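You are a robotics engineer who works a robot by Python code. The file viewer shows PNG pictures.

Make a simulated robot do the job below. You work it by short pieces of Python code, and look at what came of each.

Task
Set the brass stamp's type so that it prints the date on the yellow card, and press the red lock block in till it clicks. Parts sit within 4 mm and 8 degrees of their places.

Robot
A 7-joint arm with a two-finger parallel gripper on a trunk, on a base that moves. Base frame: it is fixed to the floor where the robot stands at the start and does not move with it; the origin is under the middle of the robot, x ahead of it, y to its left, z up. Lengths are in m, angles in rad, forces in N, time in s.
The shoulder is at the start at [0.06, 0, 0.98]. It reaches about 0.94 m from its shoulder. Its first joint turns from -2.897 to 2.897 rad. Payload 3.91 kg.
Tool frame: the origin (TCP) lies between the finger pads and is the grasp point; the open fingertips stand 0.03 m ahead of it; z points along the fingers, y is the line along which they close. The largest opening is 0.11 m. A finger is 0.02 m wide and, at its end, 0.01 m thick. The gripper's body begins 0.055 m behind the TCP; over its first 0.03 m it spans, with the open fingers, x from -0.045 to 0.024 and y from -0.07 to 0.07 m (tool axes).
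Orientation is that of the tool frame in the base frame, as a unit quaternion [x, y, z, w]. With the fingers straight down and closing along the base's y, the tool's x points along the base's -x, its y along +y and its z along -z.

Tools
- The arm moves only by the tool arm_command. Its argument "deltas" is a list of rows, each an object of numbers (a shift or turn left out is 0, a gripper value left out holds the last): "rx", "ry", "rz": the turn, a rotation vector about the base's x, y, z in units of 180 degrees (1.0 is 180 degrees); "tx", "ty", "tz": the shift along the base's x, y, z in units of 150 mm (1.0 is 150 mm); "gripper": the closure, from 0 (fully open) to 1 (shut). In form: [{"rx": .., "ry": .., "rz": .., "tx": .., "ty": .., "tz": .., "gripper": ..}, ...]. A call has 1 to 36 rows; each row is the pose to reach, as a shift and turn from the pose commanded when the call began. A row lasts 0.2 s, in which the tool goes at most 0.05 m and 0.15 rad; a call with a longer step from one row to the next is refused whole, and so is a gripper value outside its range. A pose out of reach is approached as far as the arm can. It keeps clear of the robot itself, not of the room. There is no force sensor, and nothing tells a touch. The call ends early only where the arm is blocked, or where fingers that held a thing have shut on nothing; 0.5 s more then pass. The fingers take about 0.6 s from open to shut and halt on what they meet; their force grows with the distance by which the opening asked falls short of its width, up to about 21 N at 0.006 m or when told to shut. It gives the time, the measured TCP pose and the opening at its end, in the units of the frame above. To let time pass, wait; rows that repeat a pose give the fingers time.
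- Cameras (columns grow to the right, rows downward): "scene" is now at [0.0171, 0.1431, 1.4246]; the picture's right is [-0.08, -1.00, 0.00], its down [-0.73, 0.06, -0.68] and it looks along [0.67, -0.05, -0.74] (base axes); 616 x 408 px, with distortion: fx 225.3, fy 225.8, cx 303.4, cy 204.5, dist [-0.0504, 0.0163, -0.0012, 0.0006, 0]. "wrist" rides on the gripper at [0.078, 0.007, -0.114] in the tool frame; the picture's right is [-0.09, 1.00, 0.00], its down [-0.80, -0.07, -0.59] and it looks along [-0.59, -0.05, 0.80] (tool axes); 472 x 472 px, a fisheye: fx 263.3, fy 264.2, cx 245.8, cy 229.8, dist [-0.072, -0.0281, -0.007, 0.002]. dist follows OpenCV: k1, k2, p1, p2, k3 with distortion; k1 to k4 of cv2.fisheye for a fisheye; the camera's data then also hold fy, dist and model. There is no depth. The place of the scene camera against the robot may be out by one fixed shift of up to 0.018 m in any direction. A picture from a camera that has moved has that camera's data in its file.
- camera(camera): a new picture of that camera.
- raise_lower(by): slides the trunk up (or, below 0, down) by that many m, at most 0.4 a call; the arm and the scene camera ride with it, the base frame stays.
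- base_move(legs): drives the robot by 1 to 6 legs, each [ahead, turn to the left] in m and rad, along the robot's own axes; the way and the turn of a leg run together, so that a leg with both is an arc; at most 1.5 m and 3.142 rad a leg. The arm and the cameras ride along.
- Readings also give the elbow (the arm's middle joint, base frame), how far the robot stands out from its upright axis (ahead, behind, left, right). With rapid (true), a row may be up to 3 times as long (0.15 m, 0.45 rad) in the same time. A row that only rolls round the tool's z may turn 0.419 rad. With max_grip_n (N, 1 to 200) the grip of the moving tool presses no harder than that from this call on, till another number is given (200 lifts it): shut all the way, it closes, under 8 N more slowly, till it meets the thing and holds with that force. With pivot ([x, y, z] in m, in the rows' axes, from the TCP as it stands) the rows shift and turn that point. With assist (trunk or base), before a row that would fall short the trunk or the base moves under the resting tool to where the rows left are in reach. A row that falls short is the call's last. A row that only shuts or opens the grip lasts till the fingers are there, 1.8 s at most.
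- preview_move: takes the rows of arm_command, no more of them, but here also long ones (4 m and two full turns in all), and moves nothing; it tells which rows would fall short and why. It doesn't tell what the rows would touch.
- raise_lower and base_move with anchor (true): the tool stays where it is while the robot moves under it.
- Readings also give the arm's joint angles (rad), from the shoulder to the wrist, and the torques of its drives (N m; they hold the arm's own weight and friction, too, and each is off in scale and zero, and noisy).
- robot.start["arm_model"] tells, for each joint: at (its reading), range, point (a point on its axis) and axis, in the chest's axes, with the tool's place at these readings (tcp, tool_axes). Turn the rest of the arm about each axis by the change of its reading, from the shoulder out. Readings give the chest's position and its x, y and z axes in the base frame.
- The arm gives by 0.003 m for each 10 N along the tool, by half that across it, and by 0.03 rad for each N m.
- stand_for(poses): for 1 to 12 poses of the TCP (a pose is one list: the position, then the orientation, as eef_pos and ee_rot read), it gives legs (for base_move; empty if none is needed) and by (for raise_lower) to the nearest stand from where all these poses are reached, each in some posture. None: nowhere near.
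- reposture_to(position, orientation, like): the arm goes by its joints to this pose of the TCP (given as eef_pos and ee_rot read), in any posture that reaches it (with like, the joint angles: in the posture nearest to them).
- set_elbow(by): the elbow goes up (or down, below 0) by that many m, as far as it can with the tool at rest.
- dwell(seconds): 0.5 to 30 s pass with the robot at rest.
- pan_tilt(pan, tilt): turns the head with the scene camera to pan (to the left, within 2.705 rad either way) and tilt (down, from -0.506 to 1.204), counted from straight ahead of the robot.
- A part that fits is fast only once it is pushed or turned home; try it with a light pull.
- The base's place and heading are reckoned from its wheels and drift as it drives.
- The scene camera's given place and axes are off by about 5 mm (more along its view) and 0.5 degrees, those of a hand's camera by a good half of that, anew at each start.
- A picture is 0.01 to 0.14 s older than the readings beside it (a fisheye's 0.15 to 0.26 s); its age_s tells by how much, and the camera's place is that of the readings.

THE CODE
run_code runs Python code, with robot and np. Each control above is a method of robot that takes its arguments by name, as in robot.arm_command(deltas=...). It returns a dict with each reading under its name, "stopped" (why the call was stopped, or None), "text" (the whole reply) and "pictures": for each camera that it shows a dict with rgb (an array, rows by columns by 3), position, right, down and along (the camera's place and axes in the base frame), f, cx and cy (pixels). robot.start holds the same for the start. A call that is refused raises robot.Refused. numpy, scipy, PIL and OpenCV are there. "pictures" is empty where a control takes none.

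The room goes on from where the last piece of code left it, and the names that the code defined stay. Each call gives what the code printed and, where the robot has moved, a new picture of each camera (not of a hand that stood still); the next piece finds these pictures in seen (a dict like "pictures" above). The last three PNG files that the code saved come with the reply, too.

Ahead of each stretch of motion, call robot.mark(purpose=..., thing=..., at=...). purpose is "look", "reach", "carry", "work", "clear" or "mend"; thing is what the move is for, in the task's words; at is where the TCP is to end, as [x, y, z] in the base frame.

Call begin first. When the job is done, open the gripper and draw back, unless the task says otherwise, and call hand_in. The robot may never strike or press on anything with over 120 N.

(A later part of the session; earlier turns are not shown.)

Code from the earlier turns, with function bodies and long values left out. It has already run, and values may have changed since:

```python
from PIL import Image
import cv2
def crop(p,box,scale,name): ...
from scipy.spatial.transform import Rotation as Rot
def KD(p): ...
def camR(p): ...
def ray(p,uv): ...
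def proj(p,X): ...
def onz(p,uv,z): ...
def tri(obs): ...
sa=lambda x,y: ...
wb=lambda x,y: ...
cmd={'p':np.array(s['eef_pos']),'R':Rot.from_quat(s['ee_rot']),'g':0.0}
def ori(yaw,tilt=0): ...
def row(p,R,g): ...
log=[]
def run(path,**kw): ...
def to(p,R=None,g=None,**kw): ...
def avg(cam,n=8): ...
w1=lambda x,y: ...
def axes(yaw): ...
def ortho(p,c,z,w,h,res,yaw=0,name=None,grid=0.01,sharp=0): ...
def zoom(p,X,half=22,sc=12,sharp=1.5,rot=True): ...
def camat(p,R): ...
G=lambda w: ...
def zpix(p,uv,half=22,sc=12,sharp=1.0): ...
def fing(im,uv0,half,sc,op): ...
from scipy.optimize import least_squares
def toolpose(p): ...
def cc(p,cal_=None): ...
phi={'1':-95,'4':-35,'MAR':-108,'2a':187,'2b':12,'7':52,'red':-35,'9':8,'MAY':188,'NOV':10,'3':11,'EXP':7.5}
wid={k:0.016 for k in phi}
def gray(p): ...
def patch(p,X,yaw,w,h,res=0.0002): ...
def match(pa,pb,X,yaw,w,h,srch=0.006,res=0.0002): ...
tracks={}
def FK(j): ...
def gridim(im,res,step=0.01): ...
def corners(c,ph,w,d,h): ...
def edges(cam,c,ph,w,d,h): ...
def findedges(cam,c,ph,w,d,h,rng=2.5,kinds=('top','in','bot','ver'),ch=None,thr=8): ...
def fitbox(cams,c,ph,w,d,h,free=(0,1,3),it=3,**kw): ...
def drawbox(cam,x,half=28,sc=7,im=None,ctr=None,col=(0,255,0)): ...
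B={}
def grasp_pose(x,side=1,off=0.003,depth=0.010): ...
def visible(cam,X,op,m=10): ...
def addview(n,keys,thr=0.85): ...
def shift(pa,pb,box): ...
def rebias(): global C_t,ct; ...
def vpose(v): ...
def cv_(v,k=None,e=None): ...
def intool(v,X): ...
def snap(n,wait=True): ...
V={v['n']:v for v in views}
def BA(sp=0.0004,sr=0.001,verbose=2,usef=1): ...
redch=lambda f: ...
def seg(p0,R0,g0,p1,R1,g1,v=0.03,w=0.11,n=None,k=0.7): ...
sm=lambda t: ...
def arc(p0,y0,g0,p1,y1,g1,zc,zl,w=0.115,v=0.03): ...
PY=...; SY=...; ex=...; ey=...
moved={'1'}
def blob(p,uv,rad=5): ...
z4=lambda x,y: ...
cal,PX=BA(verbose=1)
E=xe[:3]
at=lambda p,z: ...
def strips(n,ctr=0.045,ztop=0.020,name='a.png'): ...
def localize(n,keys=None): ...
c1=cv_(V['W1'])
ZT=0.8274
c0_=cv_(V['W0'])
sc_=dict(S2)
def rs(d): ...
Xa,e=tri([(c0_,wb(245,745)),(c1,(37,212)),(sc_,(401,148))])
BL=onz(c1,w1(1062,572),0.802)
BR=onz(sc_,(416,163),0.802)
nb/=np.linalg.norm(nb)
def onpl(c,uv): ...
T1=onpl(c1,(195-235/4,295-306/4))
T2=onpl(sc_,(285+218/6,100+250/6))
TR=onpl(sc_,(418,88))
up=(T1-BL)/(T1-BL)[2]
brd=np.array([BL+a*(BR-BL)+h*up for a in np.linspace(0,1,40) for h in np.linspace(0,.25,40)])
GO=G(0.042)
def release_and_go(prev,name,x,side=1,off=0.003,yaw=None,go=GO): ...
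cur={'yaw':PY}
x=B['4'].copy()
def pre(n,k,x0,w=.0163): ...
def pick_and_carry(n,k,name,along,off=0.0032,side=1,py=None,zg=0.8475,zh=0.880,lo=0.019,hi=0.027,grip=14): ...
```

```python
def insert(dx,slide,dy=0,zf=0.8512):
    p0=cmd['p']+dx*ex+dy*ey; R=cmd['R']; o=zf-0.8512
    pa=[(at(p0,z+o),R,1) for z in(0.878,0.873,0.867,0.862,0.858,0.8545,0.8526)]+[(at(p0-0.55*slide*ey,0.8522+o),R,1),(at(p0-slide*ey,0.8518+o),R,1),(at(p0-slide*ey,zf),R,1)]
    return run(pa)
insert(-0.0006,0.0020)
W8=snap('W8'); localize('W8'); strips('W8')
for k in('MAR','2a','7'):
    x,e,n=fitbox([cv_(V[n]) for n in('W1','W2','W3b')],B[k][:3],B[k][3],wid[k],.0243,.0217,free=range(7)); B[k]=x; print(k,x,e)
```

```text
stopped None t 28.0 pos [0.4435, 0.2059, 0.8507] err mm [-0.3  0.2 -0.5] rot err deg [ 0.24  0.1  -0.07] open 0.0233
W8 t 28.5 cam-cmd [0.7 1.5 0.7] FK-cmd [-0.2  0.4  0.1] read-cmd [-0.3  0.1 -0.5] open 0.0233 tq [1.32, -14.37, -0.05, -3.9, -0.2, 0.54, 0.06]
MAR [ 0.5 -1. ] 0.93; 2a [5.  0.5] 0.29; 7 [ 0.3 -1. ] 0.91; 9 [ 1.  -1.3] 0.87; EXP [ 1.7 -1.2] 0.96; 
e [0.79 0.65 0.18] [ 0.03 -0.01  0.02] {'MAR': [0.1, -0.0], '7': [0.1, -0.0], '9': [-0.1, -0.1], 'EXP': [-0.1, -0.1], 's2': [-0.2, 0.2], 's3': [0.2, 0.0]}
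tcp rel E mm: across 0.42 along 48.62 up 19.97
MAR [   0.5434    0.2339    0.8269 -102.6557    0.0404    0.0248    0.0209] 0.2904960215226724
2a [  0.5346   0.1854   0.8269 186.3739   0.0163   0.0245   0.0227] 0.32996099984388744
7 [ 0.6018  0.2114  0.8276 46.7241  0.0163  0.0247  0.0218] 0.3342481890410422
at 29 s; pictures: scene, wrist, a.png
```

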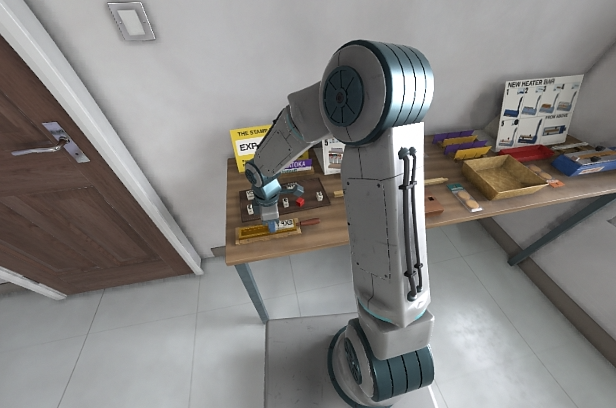

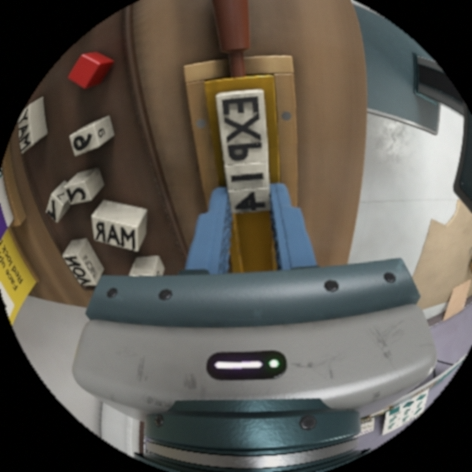

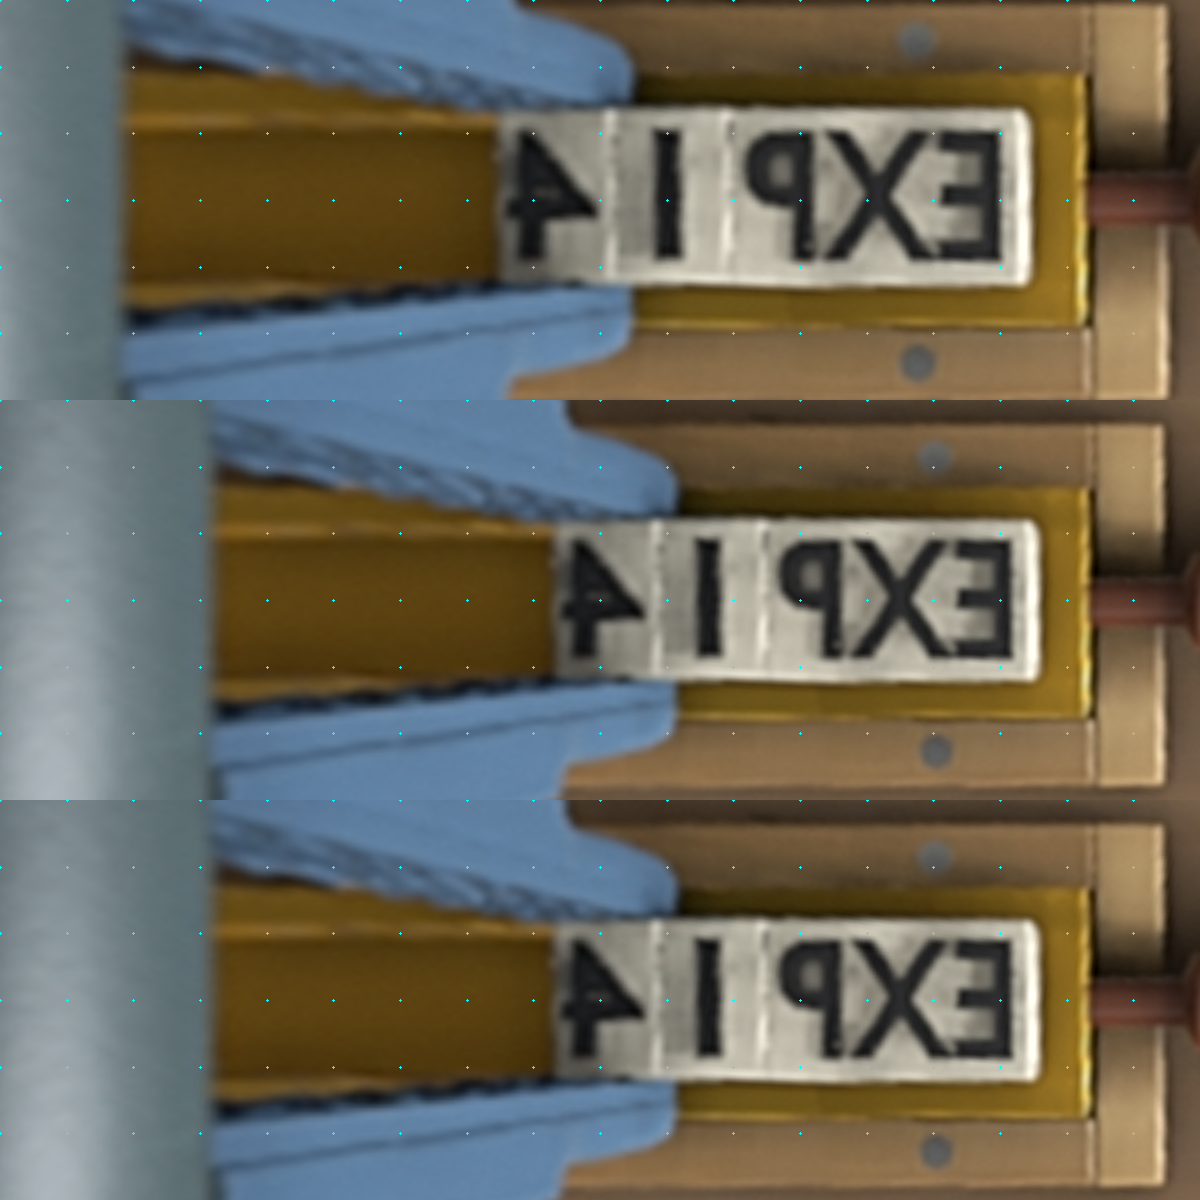

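```python
GO=G(0.040)
release_and_go("type 4","type MAR",B['MAR'],off=0.0,go=GO)
W9=snap('W9'); localize('W9'); pre('W9','MAR',B['MAR'],.0403)
```

```text
stopped None t 29.1 pos [0.4443, 0.2052, 0.8512] err mm [ 0.5 -0.5  0. ] rot err deg [-0.33  0.14 -0.07] open 0.0405
stopped None t 33.6 pos [0.5427, 0.2345, 0.867] err mm [-0.7  0.6 -0.5] rot err deg [ 0.01  0.11 -0.2 ] open 0.0405
W9 t 34.1 cam-cmd [ 0.9  0.5 -0.1] FK-cmd [ 0.4 -0.  -0.5] read-cmd [-0.7  0.8 -0.7] open 0.0405 tq [-0.08, -18.48, -0.07, -5.71, 0.1, 0.02, 0.01]
MAR [-0.2 -0.5] 0.95; 9 [-0.2 -0.2] 0.99; 3 [-0.1 -0.9] 0.99; EXP [-0.4 -0.1] 0.97; 
e [ 0.35  0.06 -0.06] [ 0.03 -0.04 -0.09] {'MAR': [0.0, -0.0], '9': [-0.0, -0.0], '3': [-0.0, 0.2], 'EXP': [0.1, -0.1], 's2': [-0.1, -0.0], 's3': [0.1, 0.0]}
[   0.5432    0.2339    0.8274 -102.9714    0.0403    0.0243    0.0217] 0.19 74 in tool [ 0.0005 -0.0005  0.0399]
free (array([   0.5432,    0.2339,    0.8274, -102.9787,    0.0404,    0.0244,
          0.0211]), np.float64(0.16211257859182332), 74)
at 34 s; pictures: scene, wrist, a.png
```

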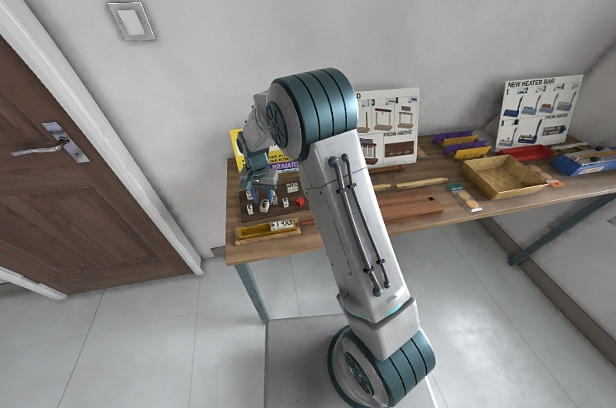

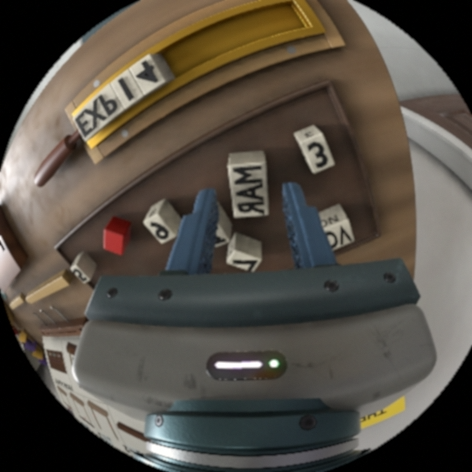

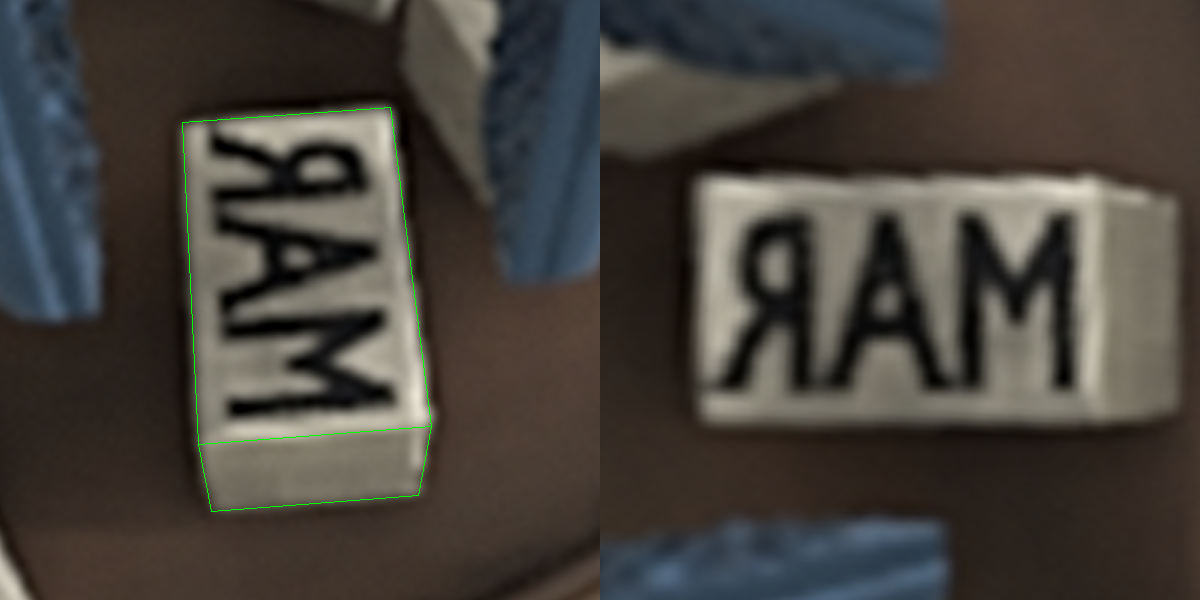

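```python
E_true=E.copy()
def pick_and_carry(n,k,name,along,off=0.0032,side=1,py=None,zg=0.8475,zh=0.880,lo=0.019,hi=0.027,grip=14,across=-0.0005):
    py=SY+90*side if py is None else py
    tb=intool(V[n],B[k][:3]); gy=B[k][3]+90*side; gy+=360*round((cur['yaw']-gy)/360)
    gp=at(cmd['p']+cmd['R'].apply(tb)-ori(gy).apply([off*side,0,0]),zg); print('grasp',gp,gy)
    robot.mark(purpose="reach",thing=name,at=gp.tolist())
    pa=to(gp,ori(gy),n=4); pa+=[pa[-1],(gp,ori(gy),1.0)]
    r=run(pa,max_grip_n=grip); cur['yaw']=gy
    assert lo<r['opening']<hi and r['stopped'] is None
    moved.add(k)
    pp=E+along*ey+across*ex
    robot.mark(purpose="carry",thing=name,at=at(pp,zg+.0038).tolist())
    r=run(arc(gp,gy,1,at(pp,zh),py,1,zg+.045,zg+.029)); cur['yaw']=py
pick_and_carry('W9','MAR','type MAR',0.0740,off=0.0)
W10=snap('W10'); localize('W10'); strips('W10',0.065)
Image.fromarray(np.vstack([gridim(ortho(cv_(V['W9']),E+.065*ey,z,0.18,0.06,0.00015,SY,sharp=1.)[0],0.00015) for z in(E[2]-0.013,E[2])])).save('b.png')
```

```text
grasp [0.5428 0.2336 0.8475] -12.971403583111751
stopped None t 36.2 pos [0.5438, 0.2332, 0.8456] err mm [ 1.  -0.4 -1.9] rot err deg [0.01 0.11 0.23] open 0.0232
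stopped None t 40.7 pos [0.4415, 0.2305, 0.8795] err mm [ 0.9 -1.3 -0.5] rot err deg [-0.   -0.    0.02] open 0.0232
W10 t 41.2 cam-cmd [ 0.7 -0.5 -0.4] FK-cmd [-0.4 -0.2 -0.6] read-cmd [ 1.  -1.4 -0.4] open 0.0232 tq [-0.07, -15.14, 0.8, -5.24, 0.07, 0.02, 0.07]
2a [2.3 5.3] 0.29; 7 [ 0.4 -0.3] 0.95; 9 [ 0.7 -0.2] 0.94; NOV [ 0.2 -0.2] 0.93; 3 [ 0.1 -0. ] 0.96; EXP [ 0.7 -0.1] 0.96; 
e [0.33 0.14 0.13] [-0.03 -0.03  0.04] {'7': [-0.1, -0.1], '9': [-0.1, -0.1], 'NOV': [0.1, 0.0], '3': [0.2, -0.1], 'EXP': [-0.0, 0.0], 's2': [-0.2, 0.1], 's3': [0.1, 0.0]}
tcp rel E mm: across 0.22 along 73.57 up 48.46
at 41 s; pictures: scene, wrist, a.png, b.png
```

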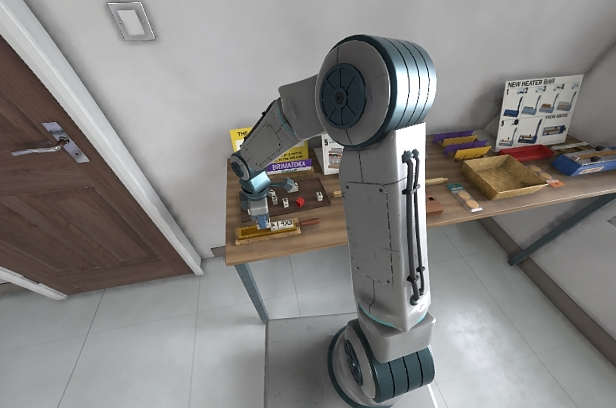

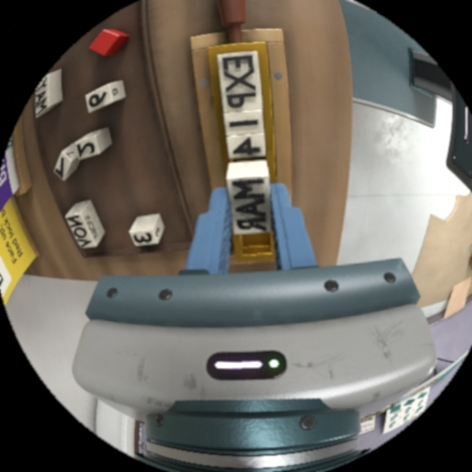

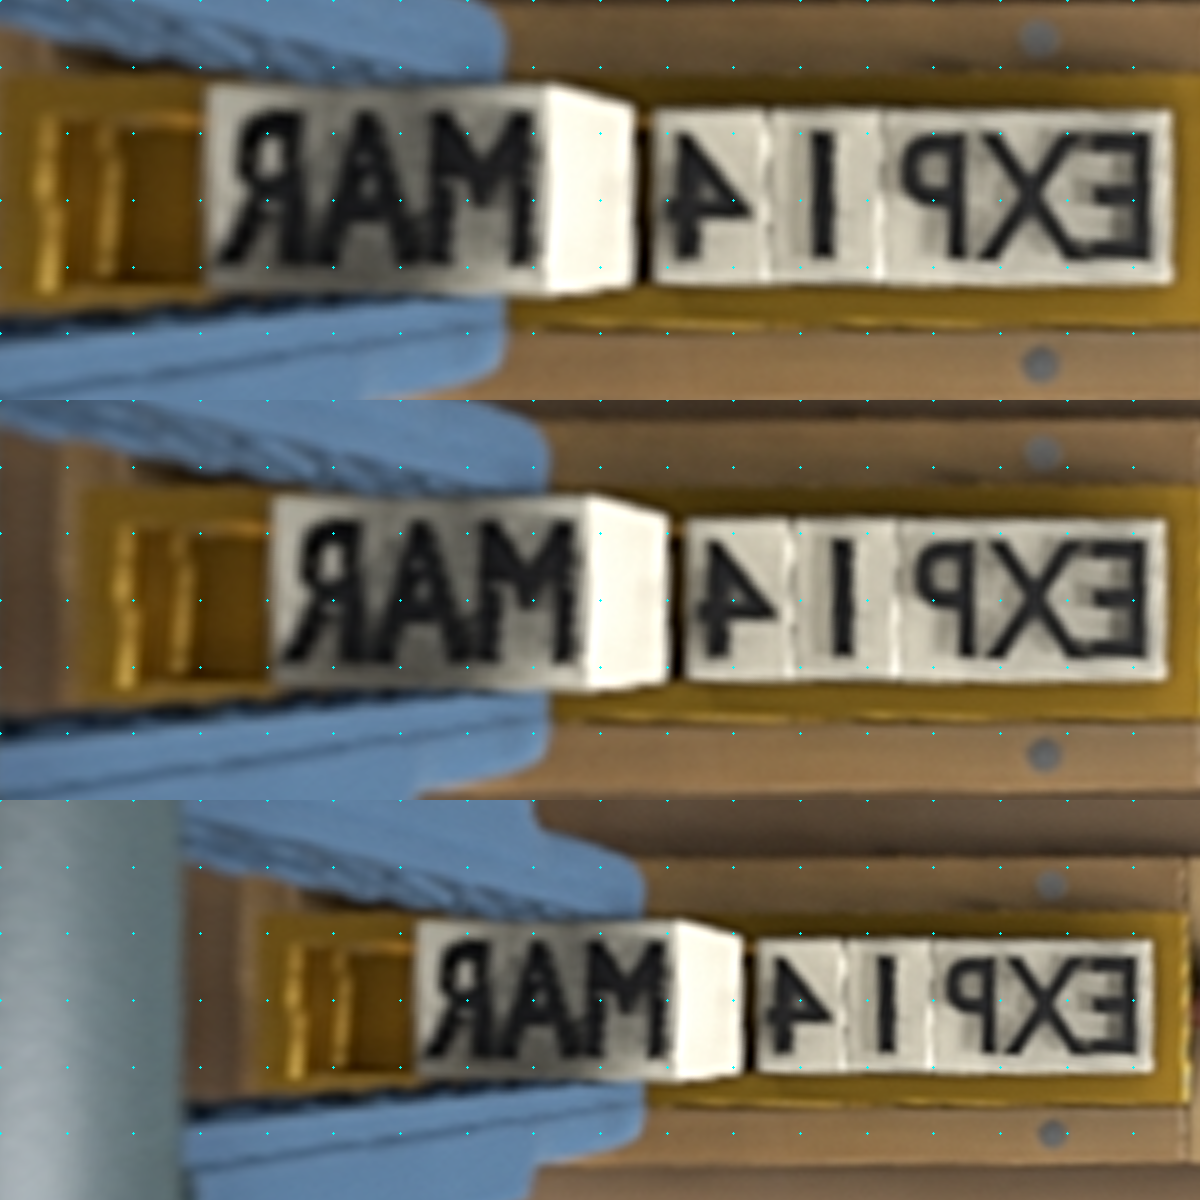

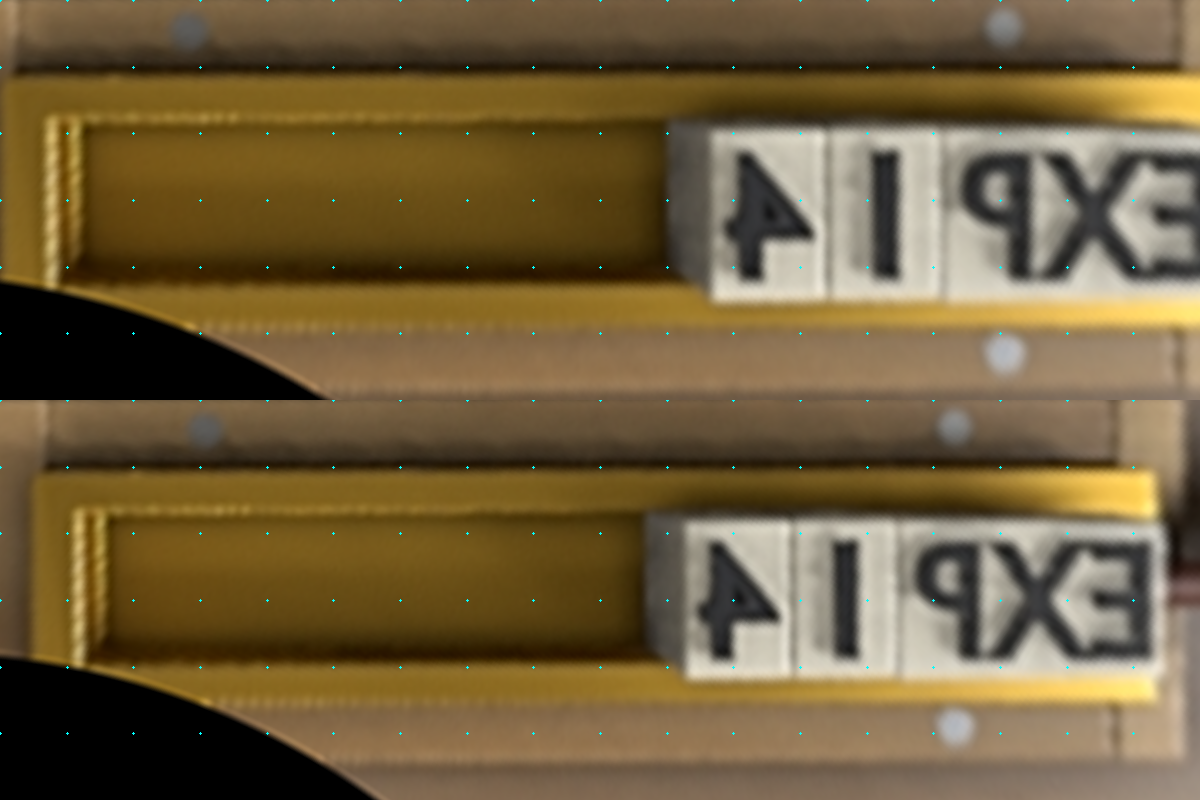

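```python
insert(0.0,0.0019,dy=0.0005)
W11=snap('W11'); localize('W11'); strips('W11',0.065)
for yaw in(-83.6,96.4):
    pth=arc(cmd['p'],cur['yaw'],GO,at(B['2a'][:3],.8675),yaw,GO,.89,.874,w=0.118)
    print(yaw,len(pth),robot.preview_move(deltas=[row(*q) for q in pth])['text'])
print(log[-1]['text'])
```

```text
stopped None t 43.2 pos [0.4422, 0.2301, 0.8513] err mm [ 1.4 -0.3  0.1] rot err deg [-0.   -0.    0.02] open 0.0232
W11 t 43.7 cam-cmd [0.5 1.8 0.2] FK-cmd [-0.1  0.2 -0.3] read-cmd [ 1.4 -0.3  0. ] open 0.0232 tq [0.31, -15.25, 1.47, -4.55, 0.01, 0.13, 0.03]
2a [5.4 5.4] 0.3; 7 [ 0.4 -0.4] 0.93; 9 [ 0.8 -0.6] 0.93; NOV [ 0.3 -0.1] 0.91; EXP [ 1.1 -0.3] 0.96; 
e [0.53 0.24 0.09] [-0.01 -0.02  0.01] {'7': [-0.0, -0.0], '9': [-0.1, -0.0], 'NOV': [0.1, -0.0], 'EXP': [0.1, -0.0], 's2': [-0.1, 0.1], 's3': [-0.0, -0.0]}
tcp rel E mm: across 0.6 along 73.09 up 19.88
-83.6 30 would fall short: row 30 (row 30: joint 7 at its end (1 is at the shoulder); short by 0.001 m and 0.489 rad; another posture of the arm reaches the last pose; with assist the robot looks for a place from which the rows are in reach)
96.4 8 every row is in reach
t: 43.7
eef_pos: [0.4422, 0.2301, 0.8512]
ee_rot: [0.75, -0.661, 0.0, 0.0]
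opening: 0.0232
joint angles: [-0.202, 0.478, 0.417, 2.025, -0.297, 0.695, -0.888]
joint torques: [0.31, -15.25, 1.47, -4.55, 0.01, 0.13, 0.03]
elbow: [0.256, 0.0583, 1.3022]
trunk travel left (down, up): [-0.425, 0.185]
robot x, y, heading: [-0.002, -0.0009, 0.001]
stands out: [0.501, 0.25, 0.291, 0.258]
chest position: [-0.0003, 0.0004, 0.9798]
chest axes: [[1.0, 0.0, -0.0001], [0.0, 1.0, -0.0002], [0.0001, 0.0002, 1.0]]
head pan, tilt: [-0.077, 0.827]
at 44 s; pictures: scene, wrist, a.png
```

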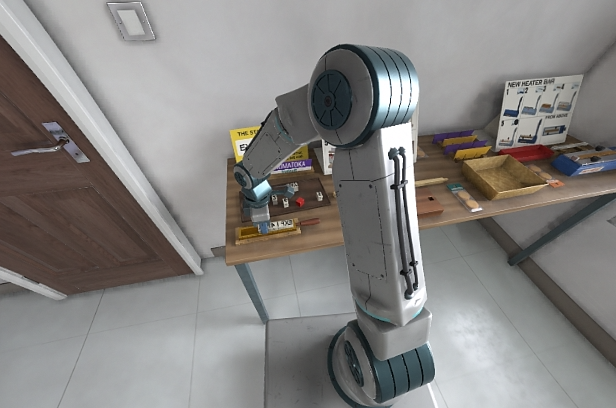

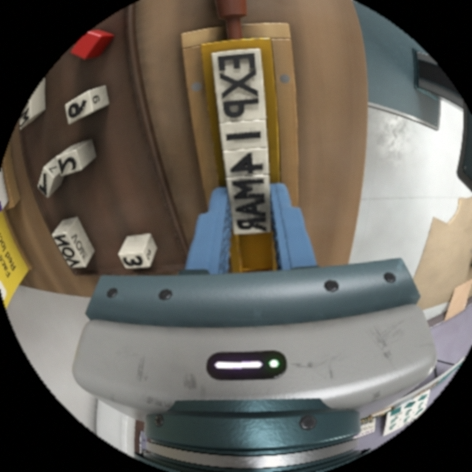

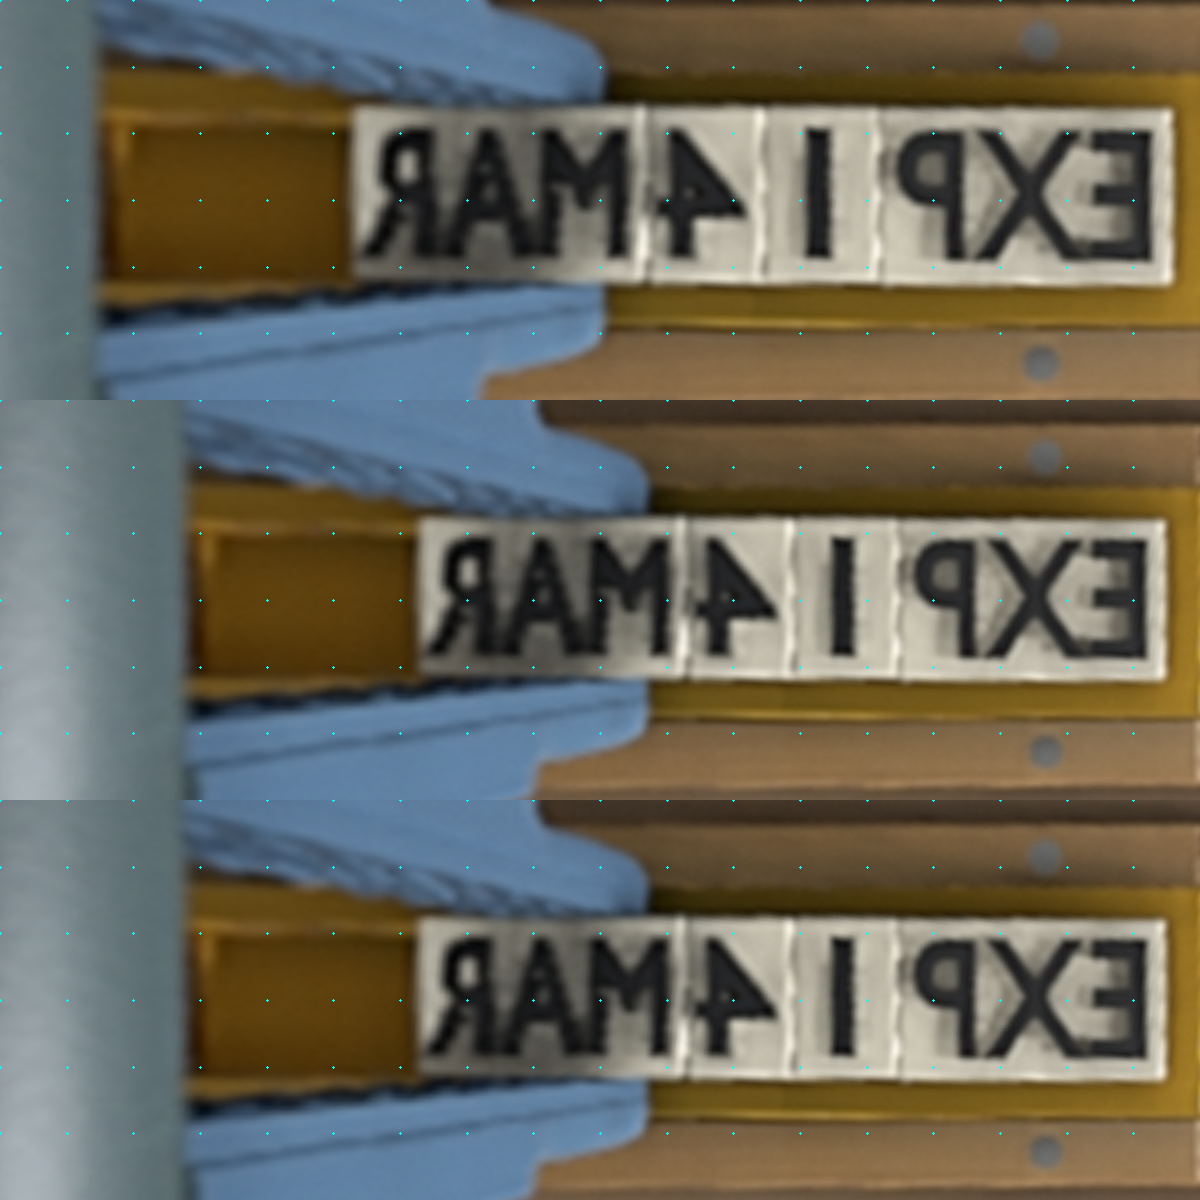

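```python
def rows(path):
    out=[];last=0
    for q in path:
        d=row(*q)
        if abs(d['rx'])+abs(d['ry'])<1e-6:
            d['rz']+=2*round((last-d['rz'])/2); last=d['rz']
        out.append(d)
    return out
def run(path,**kw):
    r=robot.arm_command(deltas=rows(path),**kw)
    cmd['p'],cmd['R'],cmd['g']=np.array(path[-1][0],float),path[-1][1],path[-1][2]
    log.append(r)
    print('stopped',r['stopped'],'t',r['t'],'pos',r['eef_pos'],'err mm',np.round((np.array(r['eef_pos'])-cmd['p'])*1000,1),'rot err deg',np.round(np.degrees((Rot.from_quat(r['ee_rot'])*cmd['R'].inv()).as_rotvec()),2),'open',r['opening'])
    assert r['stopped'] is None, r['text']
    return r
pth=[(at(B['2a'][:3],.87),ori(96.4),GO),(at(E+.1*ey,.88),ori(10),GO),(at(E+.1*ey,.85),ori(-82.8),GO),(at(B['7'][:3],.85),ori(-43),GO),(at(E+.12*ey,.85),ori(-82.8),GO),(at(B['red'][:3],.85),ori(-130),GO),(at(E+.14*ey,.85),ori(-82.8),GO)]
pv=robot.preview_move(deltas=rows(pth))['text']; print(pv)
if 'every row' in pv:
    release_and_go("type MAR","type 2",B['2a'],side=-1,off=0.0032,go=GO)
    W12=snap('W12'); localize('W12'); pre('W12','2a',B['2a'])
```

```text
every row is in reach
stopped None t 44.3 pos [0.4422, 0.2302, 0.8511] err mm [ 1.4 -0.2 -0.1] rot err deg [-0.   -0.    0.02] open 0.0404
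stopped None t 46.3 pos [0.5361, 0.182, 0.8673] err mm [ 1.2 -0.2 -0.2] rot err deg [ 0.08  0.09 -0.05] open 0.0404
W12 t 46.8 cam-cmd [0.4 0.8 0.4] FK-cmd [ 0.5 -0.7  0.2] read-cmd [ 1.4 -0.2 -0.4] open 0.0404 tq [-0.09, -18.49, 1.53, -5.28, 0.06, 0.02, 0.09]
7 [ 0.8 -0.1] 0.9; 9 [0.9 0.5] 0.84; EXP [ 0.4 -0.2] 0.94; MAY [0.9 0.4] 0.97; 
e [ 0.43 -0.23  0.58] [ 0.    0.05 -0.11] {'7': [0.1, 0.0], 'EXP': [-0.3, -0.0], 's2': [-0.1, 0.0], 'MAY': [-0.1, -0.2], 's3': [0.9, 0.2]}
numpy/_core/fromnumeric.py:3860: RuntimeWarning: Mean of empty slice.
  return _methods._mean(a, axis=axis, dtype=dtype,
numpy/_core/_methods.py:144: RuntimeWarning: invalid value encountered in scalar divide
  ret = ret.dtype.type(ret / rcount)
[  0.5346   0.1854   0.8274 186.3739   0.0163   0.0243   0.0217] nan 0 in tool [-0.0034  0.0009  0.0407]
free (array([  0.5346,   0.1854,   0.8274, 186.3739,   0.0163,   0.0243,
         0.0217]), np.float64(nan), 0)
at 47 s; pictures: scene, wrist, a.png
```

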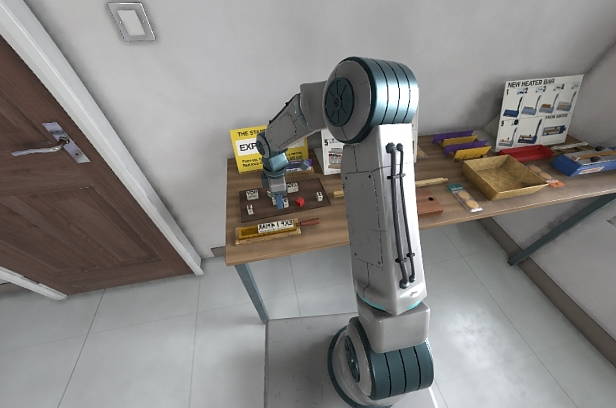

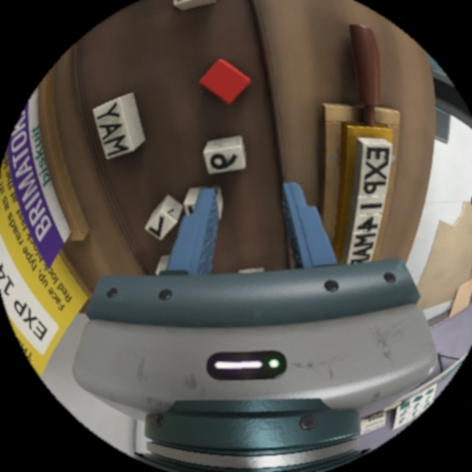

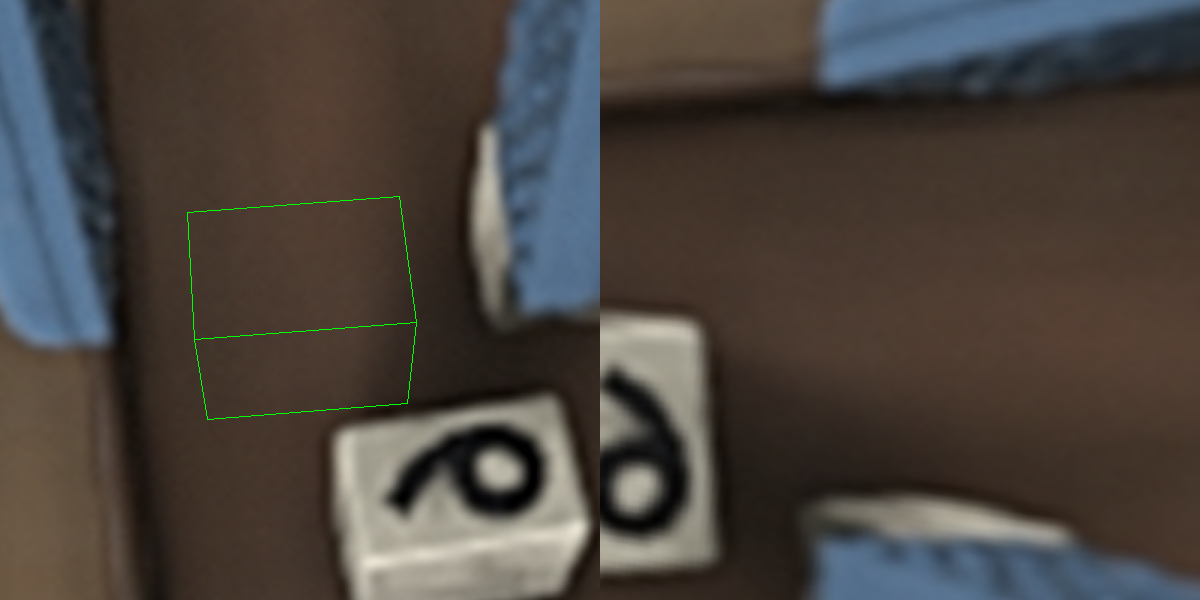

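```python
Image.fromarray(np.vstack([np.hstack([gridim(ortho(cv_(V[n]),(0.56,0.19),ZT,.1,.1,.00025,0,sharp=1.)[0],.00025) for n in ns]) for ns in(['W2','W3b','W4'],['W10','W11','W12'])])).save('a.png')
X=onz(cv_(V['W3b']),(335,141),ZT); print(X)
x,e,n=fitbox([cv_(V['W3b'])],X,190,.0163,.0243,.0217,it=5); print(x,e,n)
for nn in('W4','W7','W10','W11'): print(nn,fitbox([cv_(V[nn])],x[:3],x[3],.0163,.0243,.0217,it=4))
Image.fromarray(np.hstack([drawbox(cv_(V[n]),x) for n in('W3b','W11','W12')])).save('b.png')
```

```text
[0.5677 0.1974 0.8274]
[  0.5686   0.1985   0.8274 188.1712   0.0163   0.0243   0.0217] 0.28066475434766797 59
W4 (array([  0.5684,   0.1983,   0.8274, 188.6145,   0.0163,   0.0243,
         0.0217]), np.float64(0.27085802465102016), 35)
W7 (array([  0.5684,   0.1984,   0.8274, 188.0653,   0.0163,   0.0243,
         0.0217]), np.float64(0.35090226754704035), 39)
W10 (array([  0.5683,   0.1984,   0.8274, 188.4481,   0.0163,   0.0243,
         0.0217]), np.float64(0.17854033703662406), 28)
W11 (array([  0.5683,   0.1984,   0.8274, 188.3652,   0.0163,   0.0243,
         0.0217]), np.float64(0.4107226994013505), 40)
at 47 s; pictures: a.png, b.png
```

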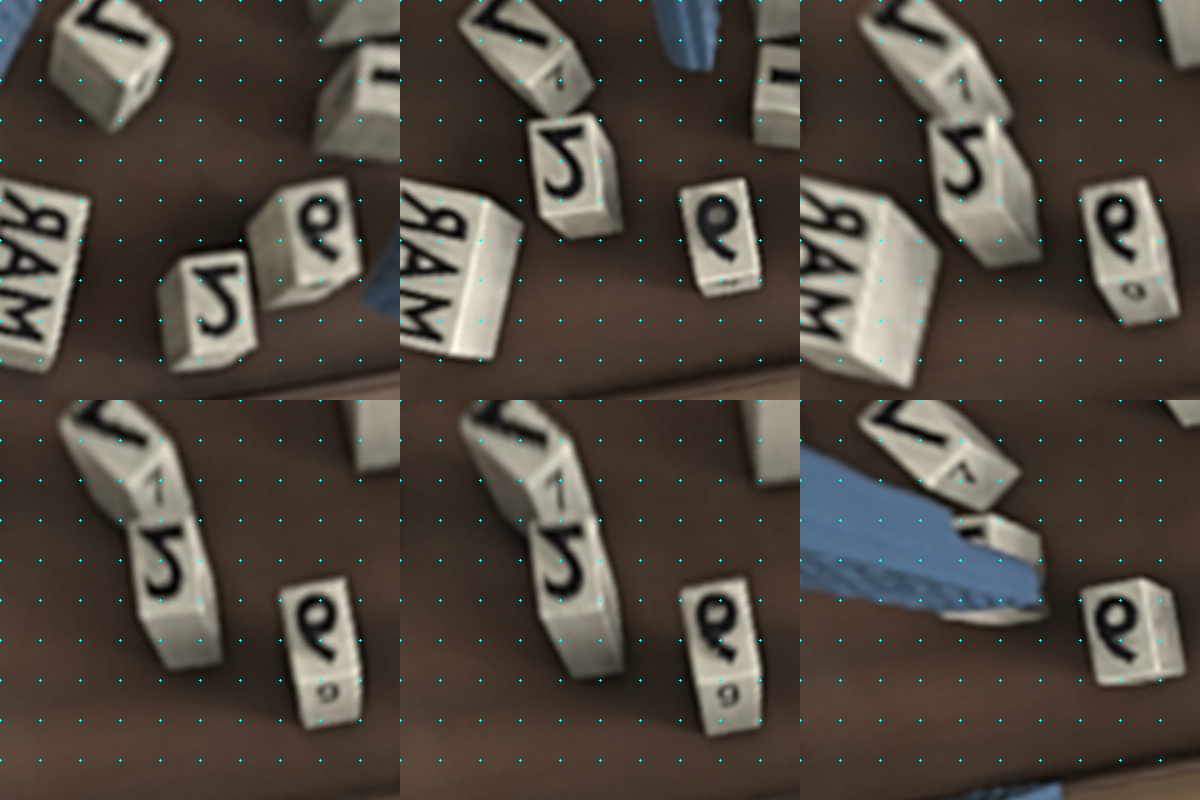

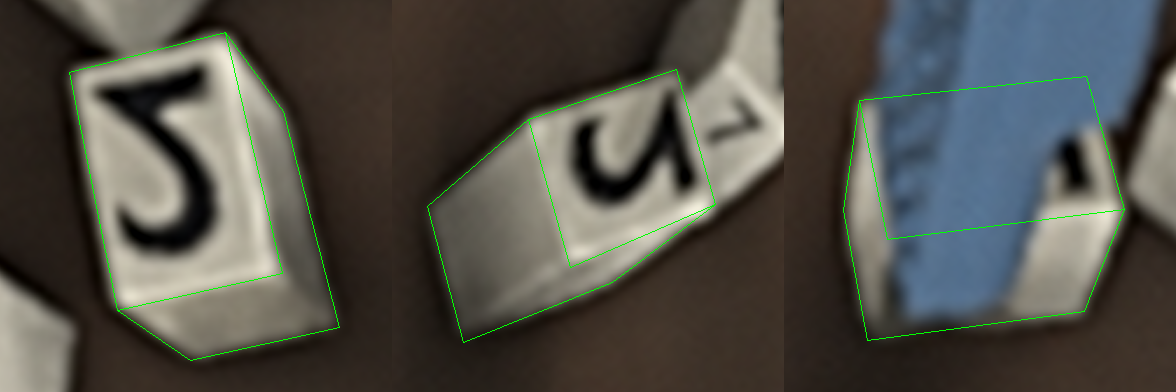

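```python
B['2a']=np.array([.5684,.1984,ZT,188.3,.0163,.0243,.0217]); moved.add('2a')
for nn in('W2','W3b','W9','W12'): print(nn,fitbox([cv_(V[nn])],at(B['7'][:3],ZT),B['7'][3],.0163,.0243,.0217,it=4))
def polydist(A,Bq):
    A=(A[:,:2]*1e3).astype(np.float32);Bq=(Bq[:,:2]*1e3).astype(np.float32)
    return round(min(min(-cv2.pointPolygonTest(A,(float(p[0]),float(p[1])),True) for p in Bq),min(-cv2.pointPolygonTest(Bq,(float(p[0]),float(p[1])),True) for p in A)),1)
def fpoly(p,R,op,sg): return np.array([p+R.apply([x,sg*(op/2+t),0]) for x,t in[(-.01,0),(.01,0),(.01,.0105),(-.01,.0105)]])
top=lambda k:corners(B[k][:3],B[k][3],.016,.024,.022)[:4]
for off in(.0032,.008,.009,.010,.011):
    gp,gR,gy=grasp_pose(B['2a'],-1,off)
    print(off,{k:[polydist(fpoly(gp,gR,.028,sg),top(k)) for sg in(-1,1)] for k in('7','9','2a')})
```

```text
W2 (array([ 0.6019,  0.2114,  0.8274, 47.7022,  0.0163,  0.0243,  0.0217]), np.float64(0.27258695402929534), 46)
W3b (array([ 0.6018,  0.2114,  0.8274, 46.3454,  0.0163,  0.0243,  0.0217]), np.float64(0.43453019763519335), 37)
W9 (array([ 0.6019,  0.2114,  0.8274, 48.6454,  0.0163,  0.0243,  0.0217]), np.float64(0.36750554300045757), 50)
W12 (array([ 0.602 ,  0.2111,  0.8274, 47.9535,  0.0163,  0.0243,  0.0217]), np.float64(0.45031893140974033), 36)
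0.0032 {'7': [-2.5, 34.5], '9': [26.6, 14.4], '2a': [2.0, 2.0]}
0.008 {'7': [-0.1, 34.9], '9': [24.4, 9.6], '2a': [2.0, 2.0]}
0.009 {'7': [0.5, 35.0], '9': [24.1, 8.6], '2a': [2.0, 2.0]}
0.01 {'7': [1.1, 35.2], '9': [23.7, 7.6], '2a': [2.0, 2.0]}
0.011 {'7': [1.8, 35.4], '9': [23.4, 6.6], '2a': [2.0, 2.0]}
at 47 s; pictures: none, as the robot has not moved
```

```python
B['7']=np.array([.6019,.2114,ZT,47.8,.0163,.0243,.0217])
gp,gR,gy=grasp_pose(B['2a'],-1,.0103); gp=at(gp-0.0012*axes(8.3)[0],.8475)
robot.mark(purpose="reach",thing="type 2",at=gp.tolist())
run(to(at(gp,.8635),gR,G(.0285),n=4)); cur['yaw']=gy
W13=snap('W13'); localize('W13'); pre('W13','2a',B['2a'])
v=V['W13']; c=cv_(v)
print('7 corners in tool',np.array([intool(v,q) for q in top('7')])*1e3); print('2 corners in tool',np.array([intool(v,q) for q in top('2a')])*1e3)
t=v['tp'][0]+v['e'][:3]
Image.fromarray(np.hstack([gridim(ortho(c,t,z,.06,.07,.0001,gy-90,sharp=1.)[0],.0001) for z in(t[2]-.0297,ZT)])).save('b.png')
```

```text
stopped None t 48.1 pos [0.5682, 0.1874, 0.8627] err mm [-0.5 -0.6 -0.8] rot err deg [-0.01  0.16 -0.11] open 0.0301
W13 t 48.6 cam-cmd [ 0.8  0.6 -0.1] FK-cmd [-0.2 -1.7 -0.5] read-cmd [-0.2 -0.7 -1.2] open 0.0301 tq [0.56, -19.47, 1.79, -5.65, 0.11, 0.04, 0.0]
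9 [0.3 0.9] 0.84; EXP [0.3 0.2] 0.93; MAY [0.5 0.9] 0.95; 
e [ 0.33 -0.44  0.27] [-0.    0.07 -0.13] {'EXP': [-0.4, -0.2], 's2': [-0.1, -0.0], 'MAY': [-0.0, -0.1], 's3': [2.2, 5.2]}
[  0.5688   0.1983   0.8274 187.023    0.0163   0.0243   0.0217] 0.31 48 in tool [-0.0107 -0.0012  0.036 ]
free (array([  0.5688,   0.1982,   0.8274, 186.7991,   0.0169,   0.0243,
         0.0208]), np.float64(0.1998819102131676), 50)
7 corners in tool [[-32.8714 -39.921   35.8864]
 [-20.5731 -50.1558  35.852 ]
 [ -5.2209 -31.7085  35.9281]
 [-17.5191 -21.4737  35.9625]]
2 corners in tool [[ -2.9623  10.9612  36.0917]
 [-18.9598  10.6795  36.0846]
 [-18.5371 -13.3166  35.9932]
 [ -2.5396 -13.0349  36.0003]]
at 49 s; pictures: scene, wrist, a.png, b.png
```

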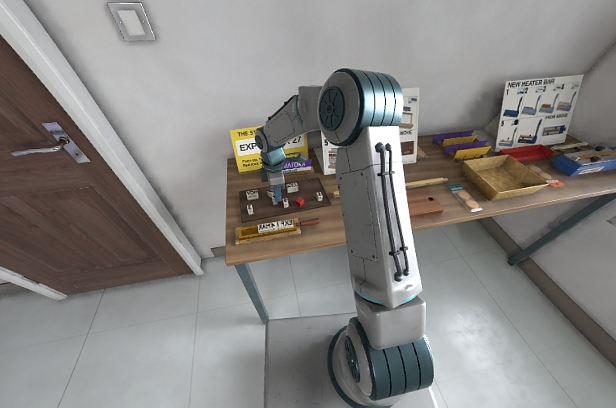

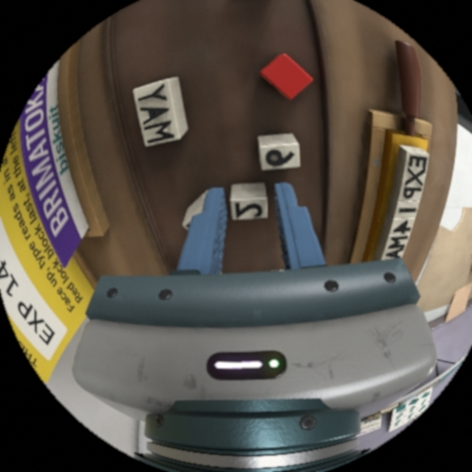

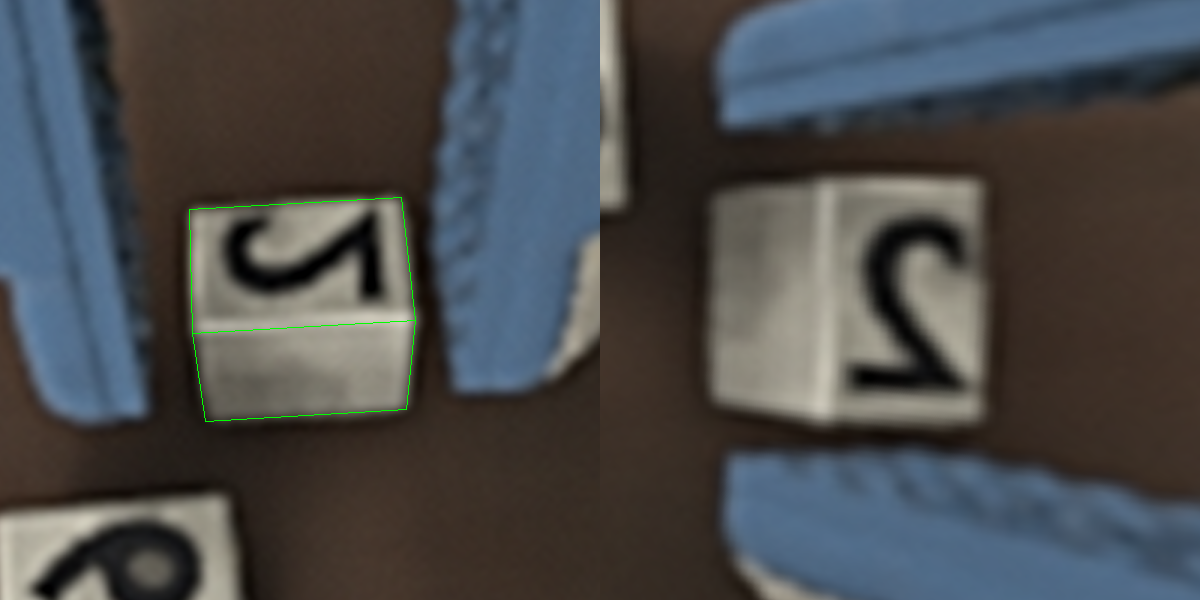

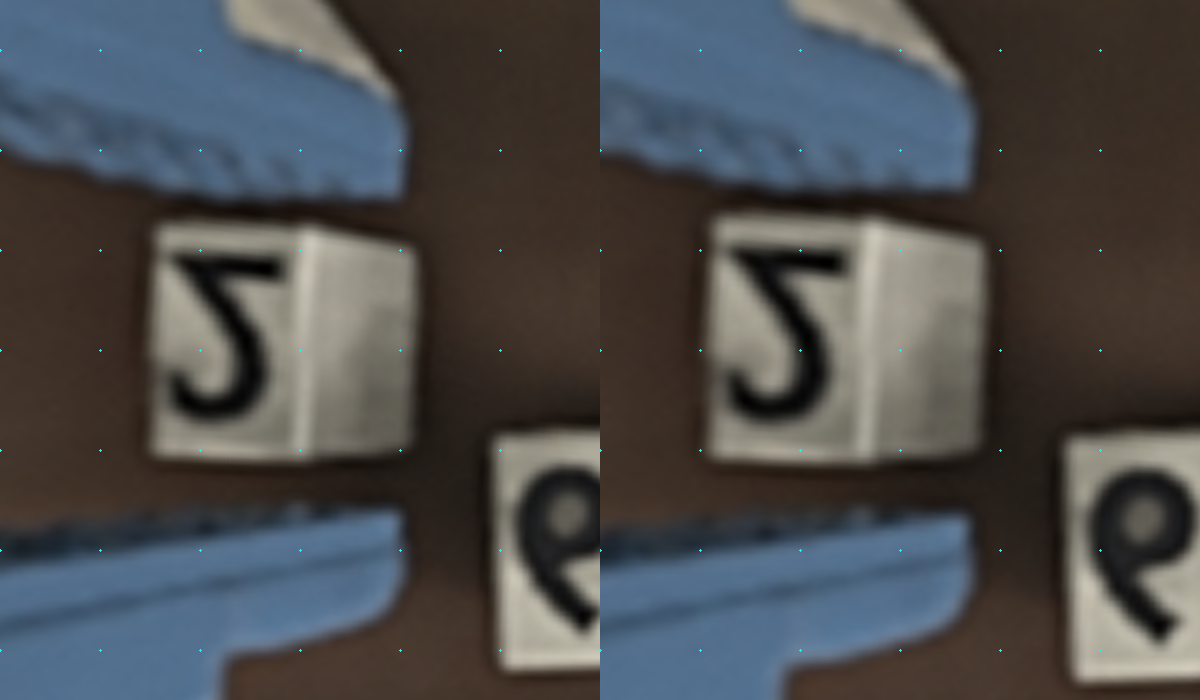

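```python
gy=97.4
gp=at(cmd['p']+cmd['R'].apply([-0.0007,0,0]),.8475)
robot.mark(purpose="reach",thing="type 2",at=gp.tolist())
pa=to(gp,ori(gy),n=5); pa+=[pa[-1],(gp,ori(gy),1.0)]
r=run(pa,max_grip_n=14)
assert 0.019<r['opening']<0.027
LY=SY-90; pp=E+0.1120*ey
robot.mark(purpose="carry",thing="type 2",at=at(pp,.8512).tolist())
r=run(arc(gp,gy,1,at(pp,.880),LY,1,.892,.8765,w=0.118)); cur['yaw']=LY
def localize(n,keys=None):
    keys=[k for k in tracks if k not in moved and k in wid] if keys is None else keys
    addview(n,keys,0.83); v=V[n]
    ks=[k for k in tracks if n in tracks[k] and k in PX]; X=np.array([PX[k] for k in ks]); U=np.array([tracks[k][n] for k in ks])
    def res(e):
        d=((proj(cv_(v,None,e),X)-U)/0.2).ravel(); return np.r_[np.sign(d)*np.sqrt(8*(np.sqrt(1+d*d/4)-1)),e[:3]/0.0006,e[3:]/0.0015]
    if ks:
        v['e']=least_squares(res,np.zeros(6),x_scale=.001).x
        print('e',np.round(v['e'][:3]*1e3,2),np.degrees(v['e'][3:]).round(2),dict(zip(ks,(proj(cv_(v),X)-U).round(1).tolist())))
for k,a in(('S1',.0283),('S4',.0443)):
    PX[k]=at(E+a*ey,PX['EXP'][2]); tracks[k]={'W10':proj(cv_(V['W10']),PX[k])}; phi[k]=SY; wid[k]=.016
W14=snap('W14'); localize('W14'); strips('W14',0.085)
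```

```text
stopped None t 50.5 pos [0.5695, 0.1892, 0.8471] err mm [ 0.9  0.5 -0.4] rot err deg [-0.25  0.07 -0.02] open 0.023
stopped None t 56.9 pos [0.4372, 0.2696, 0.8794] err mm [ 0.9  0.1 -0.6] rot err deg [-0.1   0.24  0.18] open 0.023
W14 t 57.4 cam-cmd [0.4 0.6 1. ] FK-cmd [ 0.9 -0.1 -0.4] read-cmd [ 1.   0.2 -0.6] open 0.023 tq [0.42, -15.63, -1.59, -5.43, 0.09, 0.07, -0.02]
7 [-0.2  0.6] 0.91; NOV [-0.1  0.7] 0.87; 3 [-0.3  0. ] 0.93; 
e [ 0.33  0.03 -0.24] [0.03 0.03 0.06] {'7': [-0.1, -0.1], 'NOV': [0.0, -0.3], '3': [0.1, 0.3]}
tcp rel E mm: across 0.7 along 112.14 up 48.4
at 57 s; pictures: scene, wrist, a.png
```

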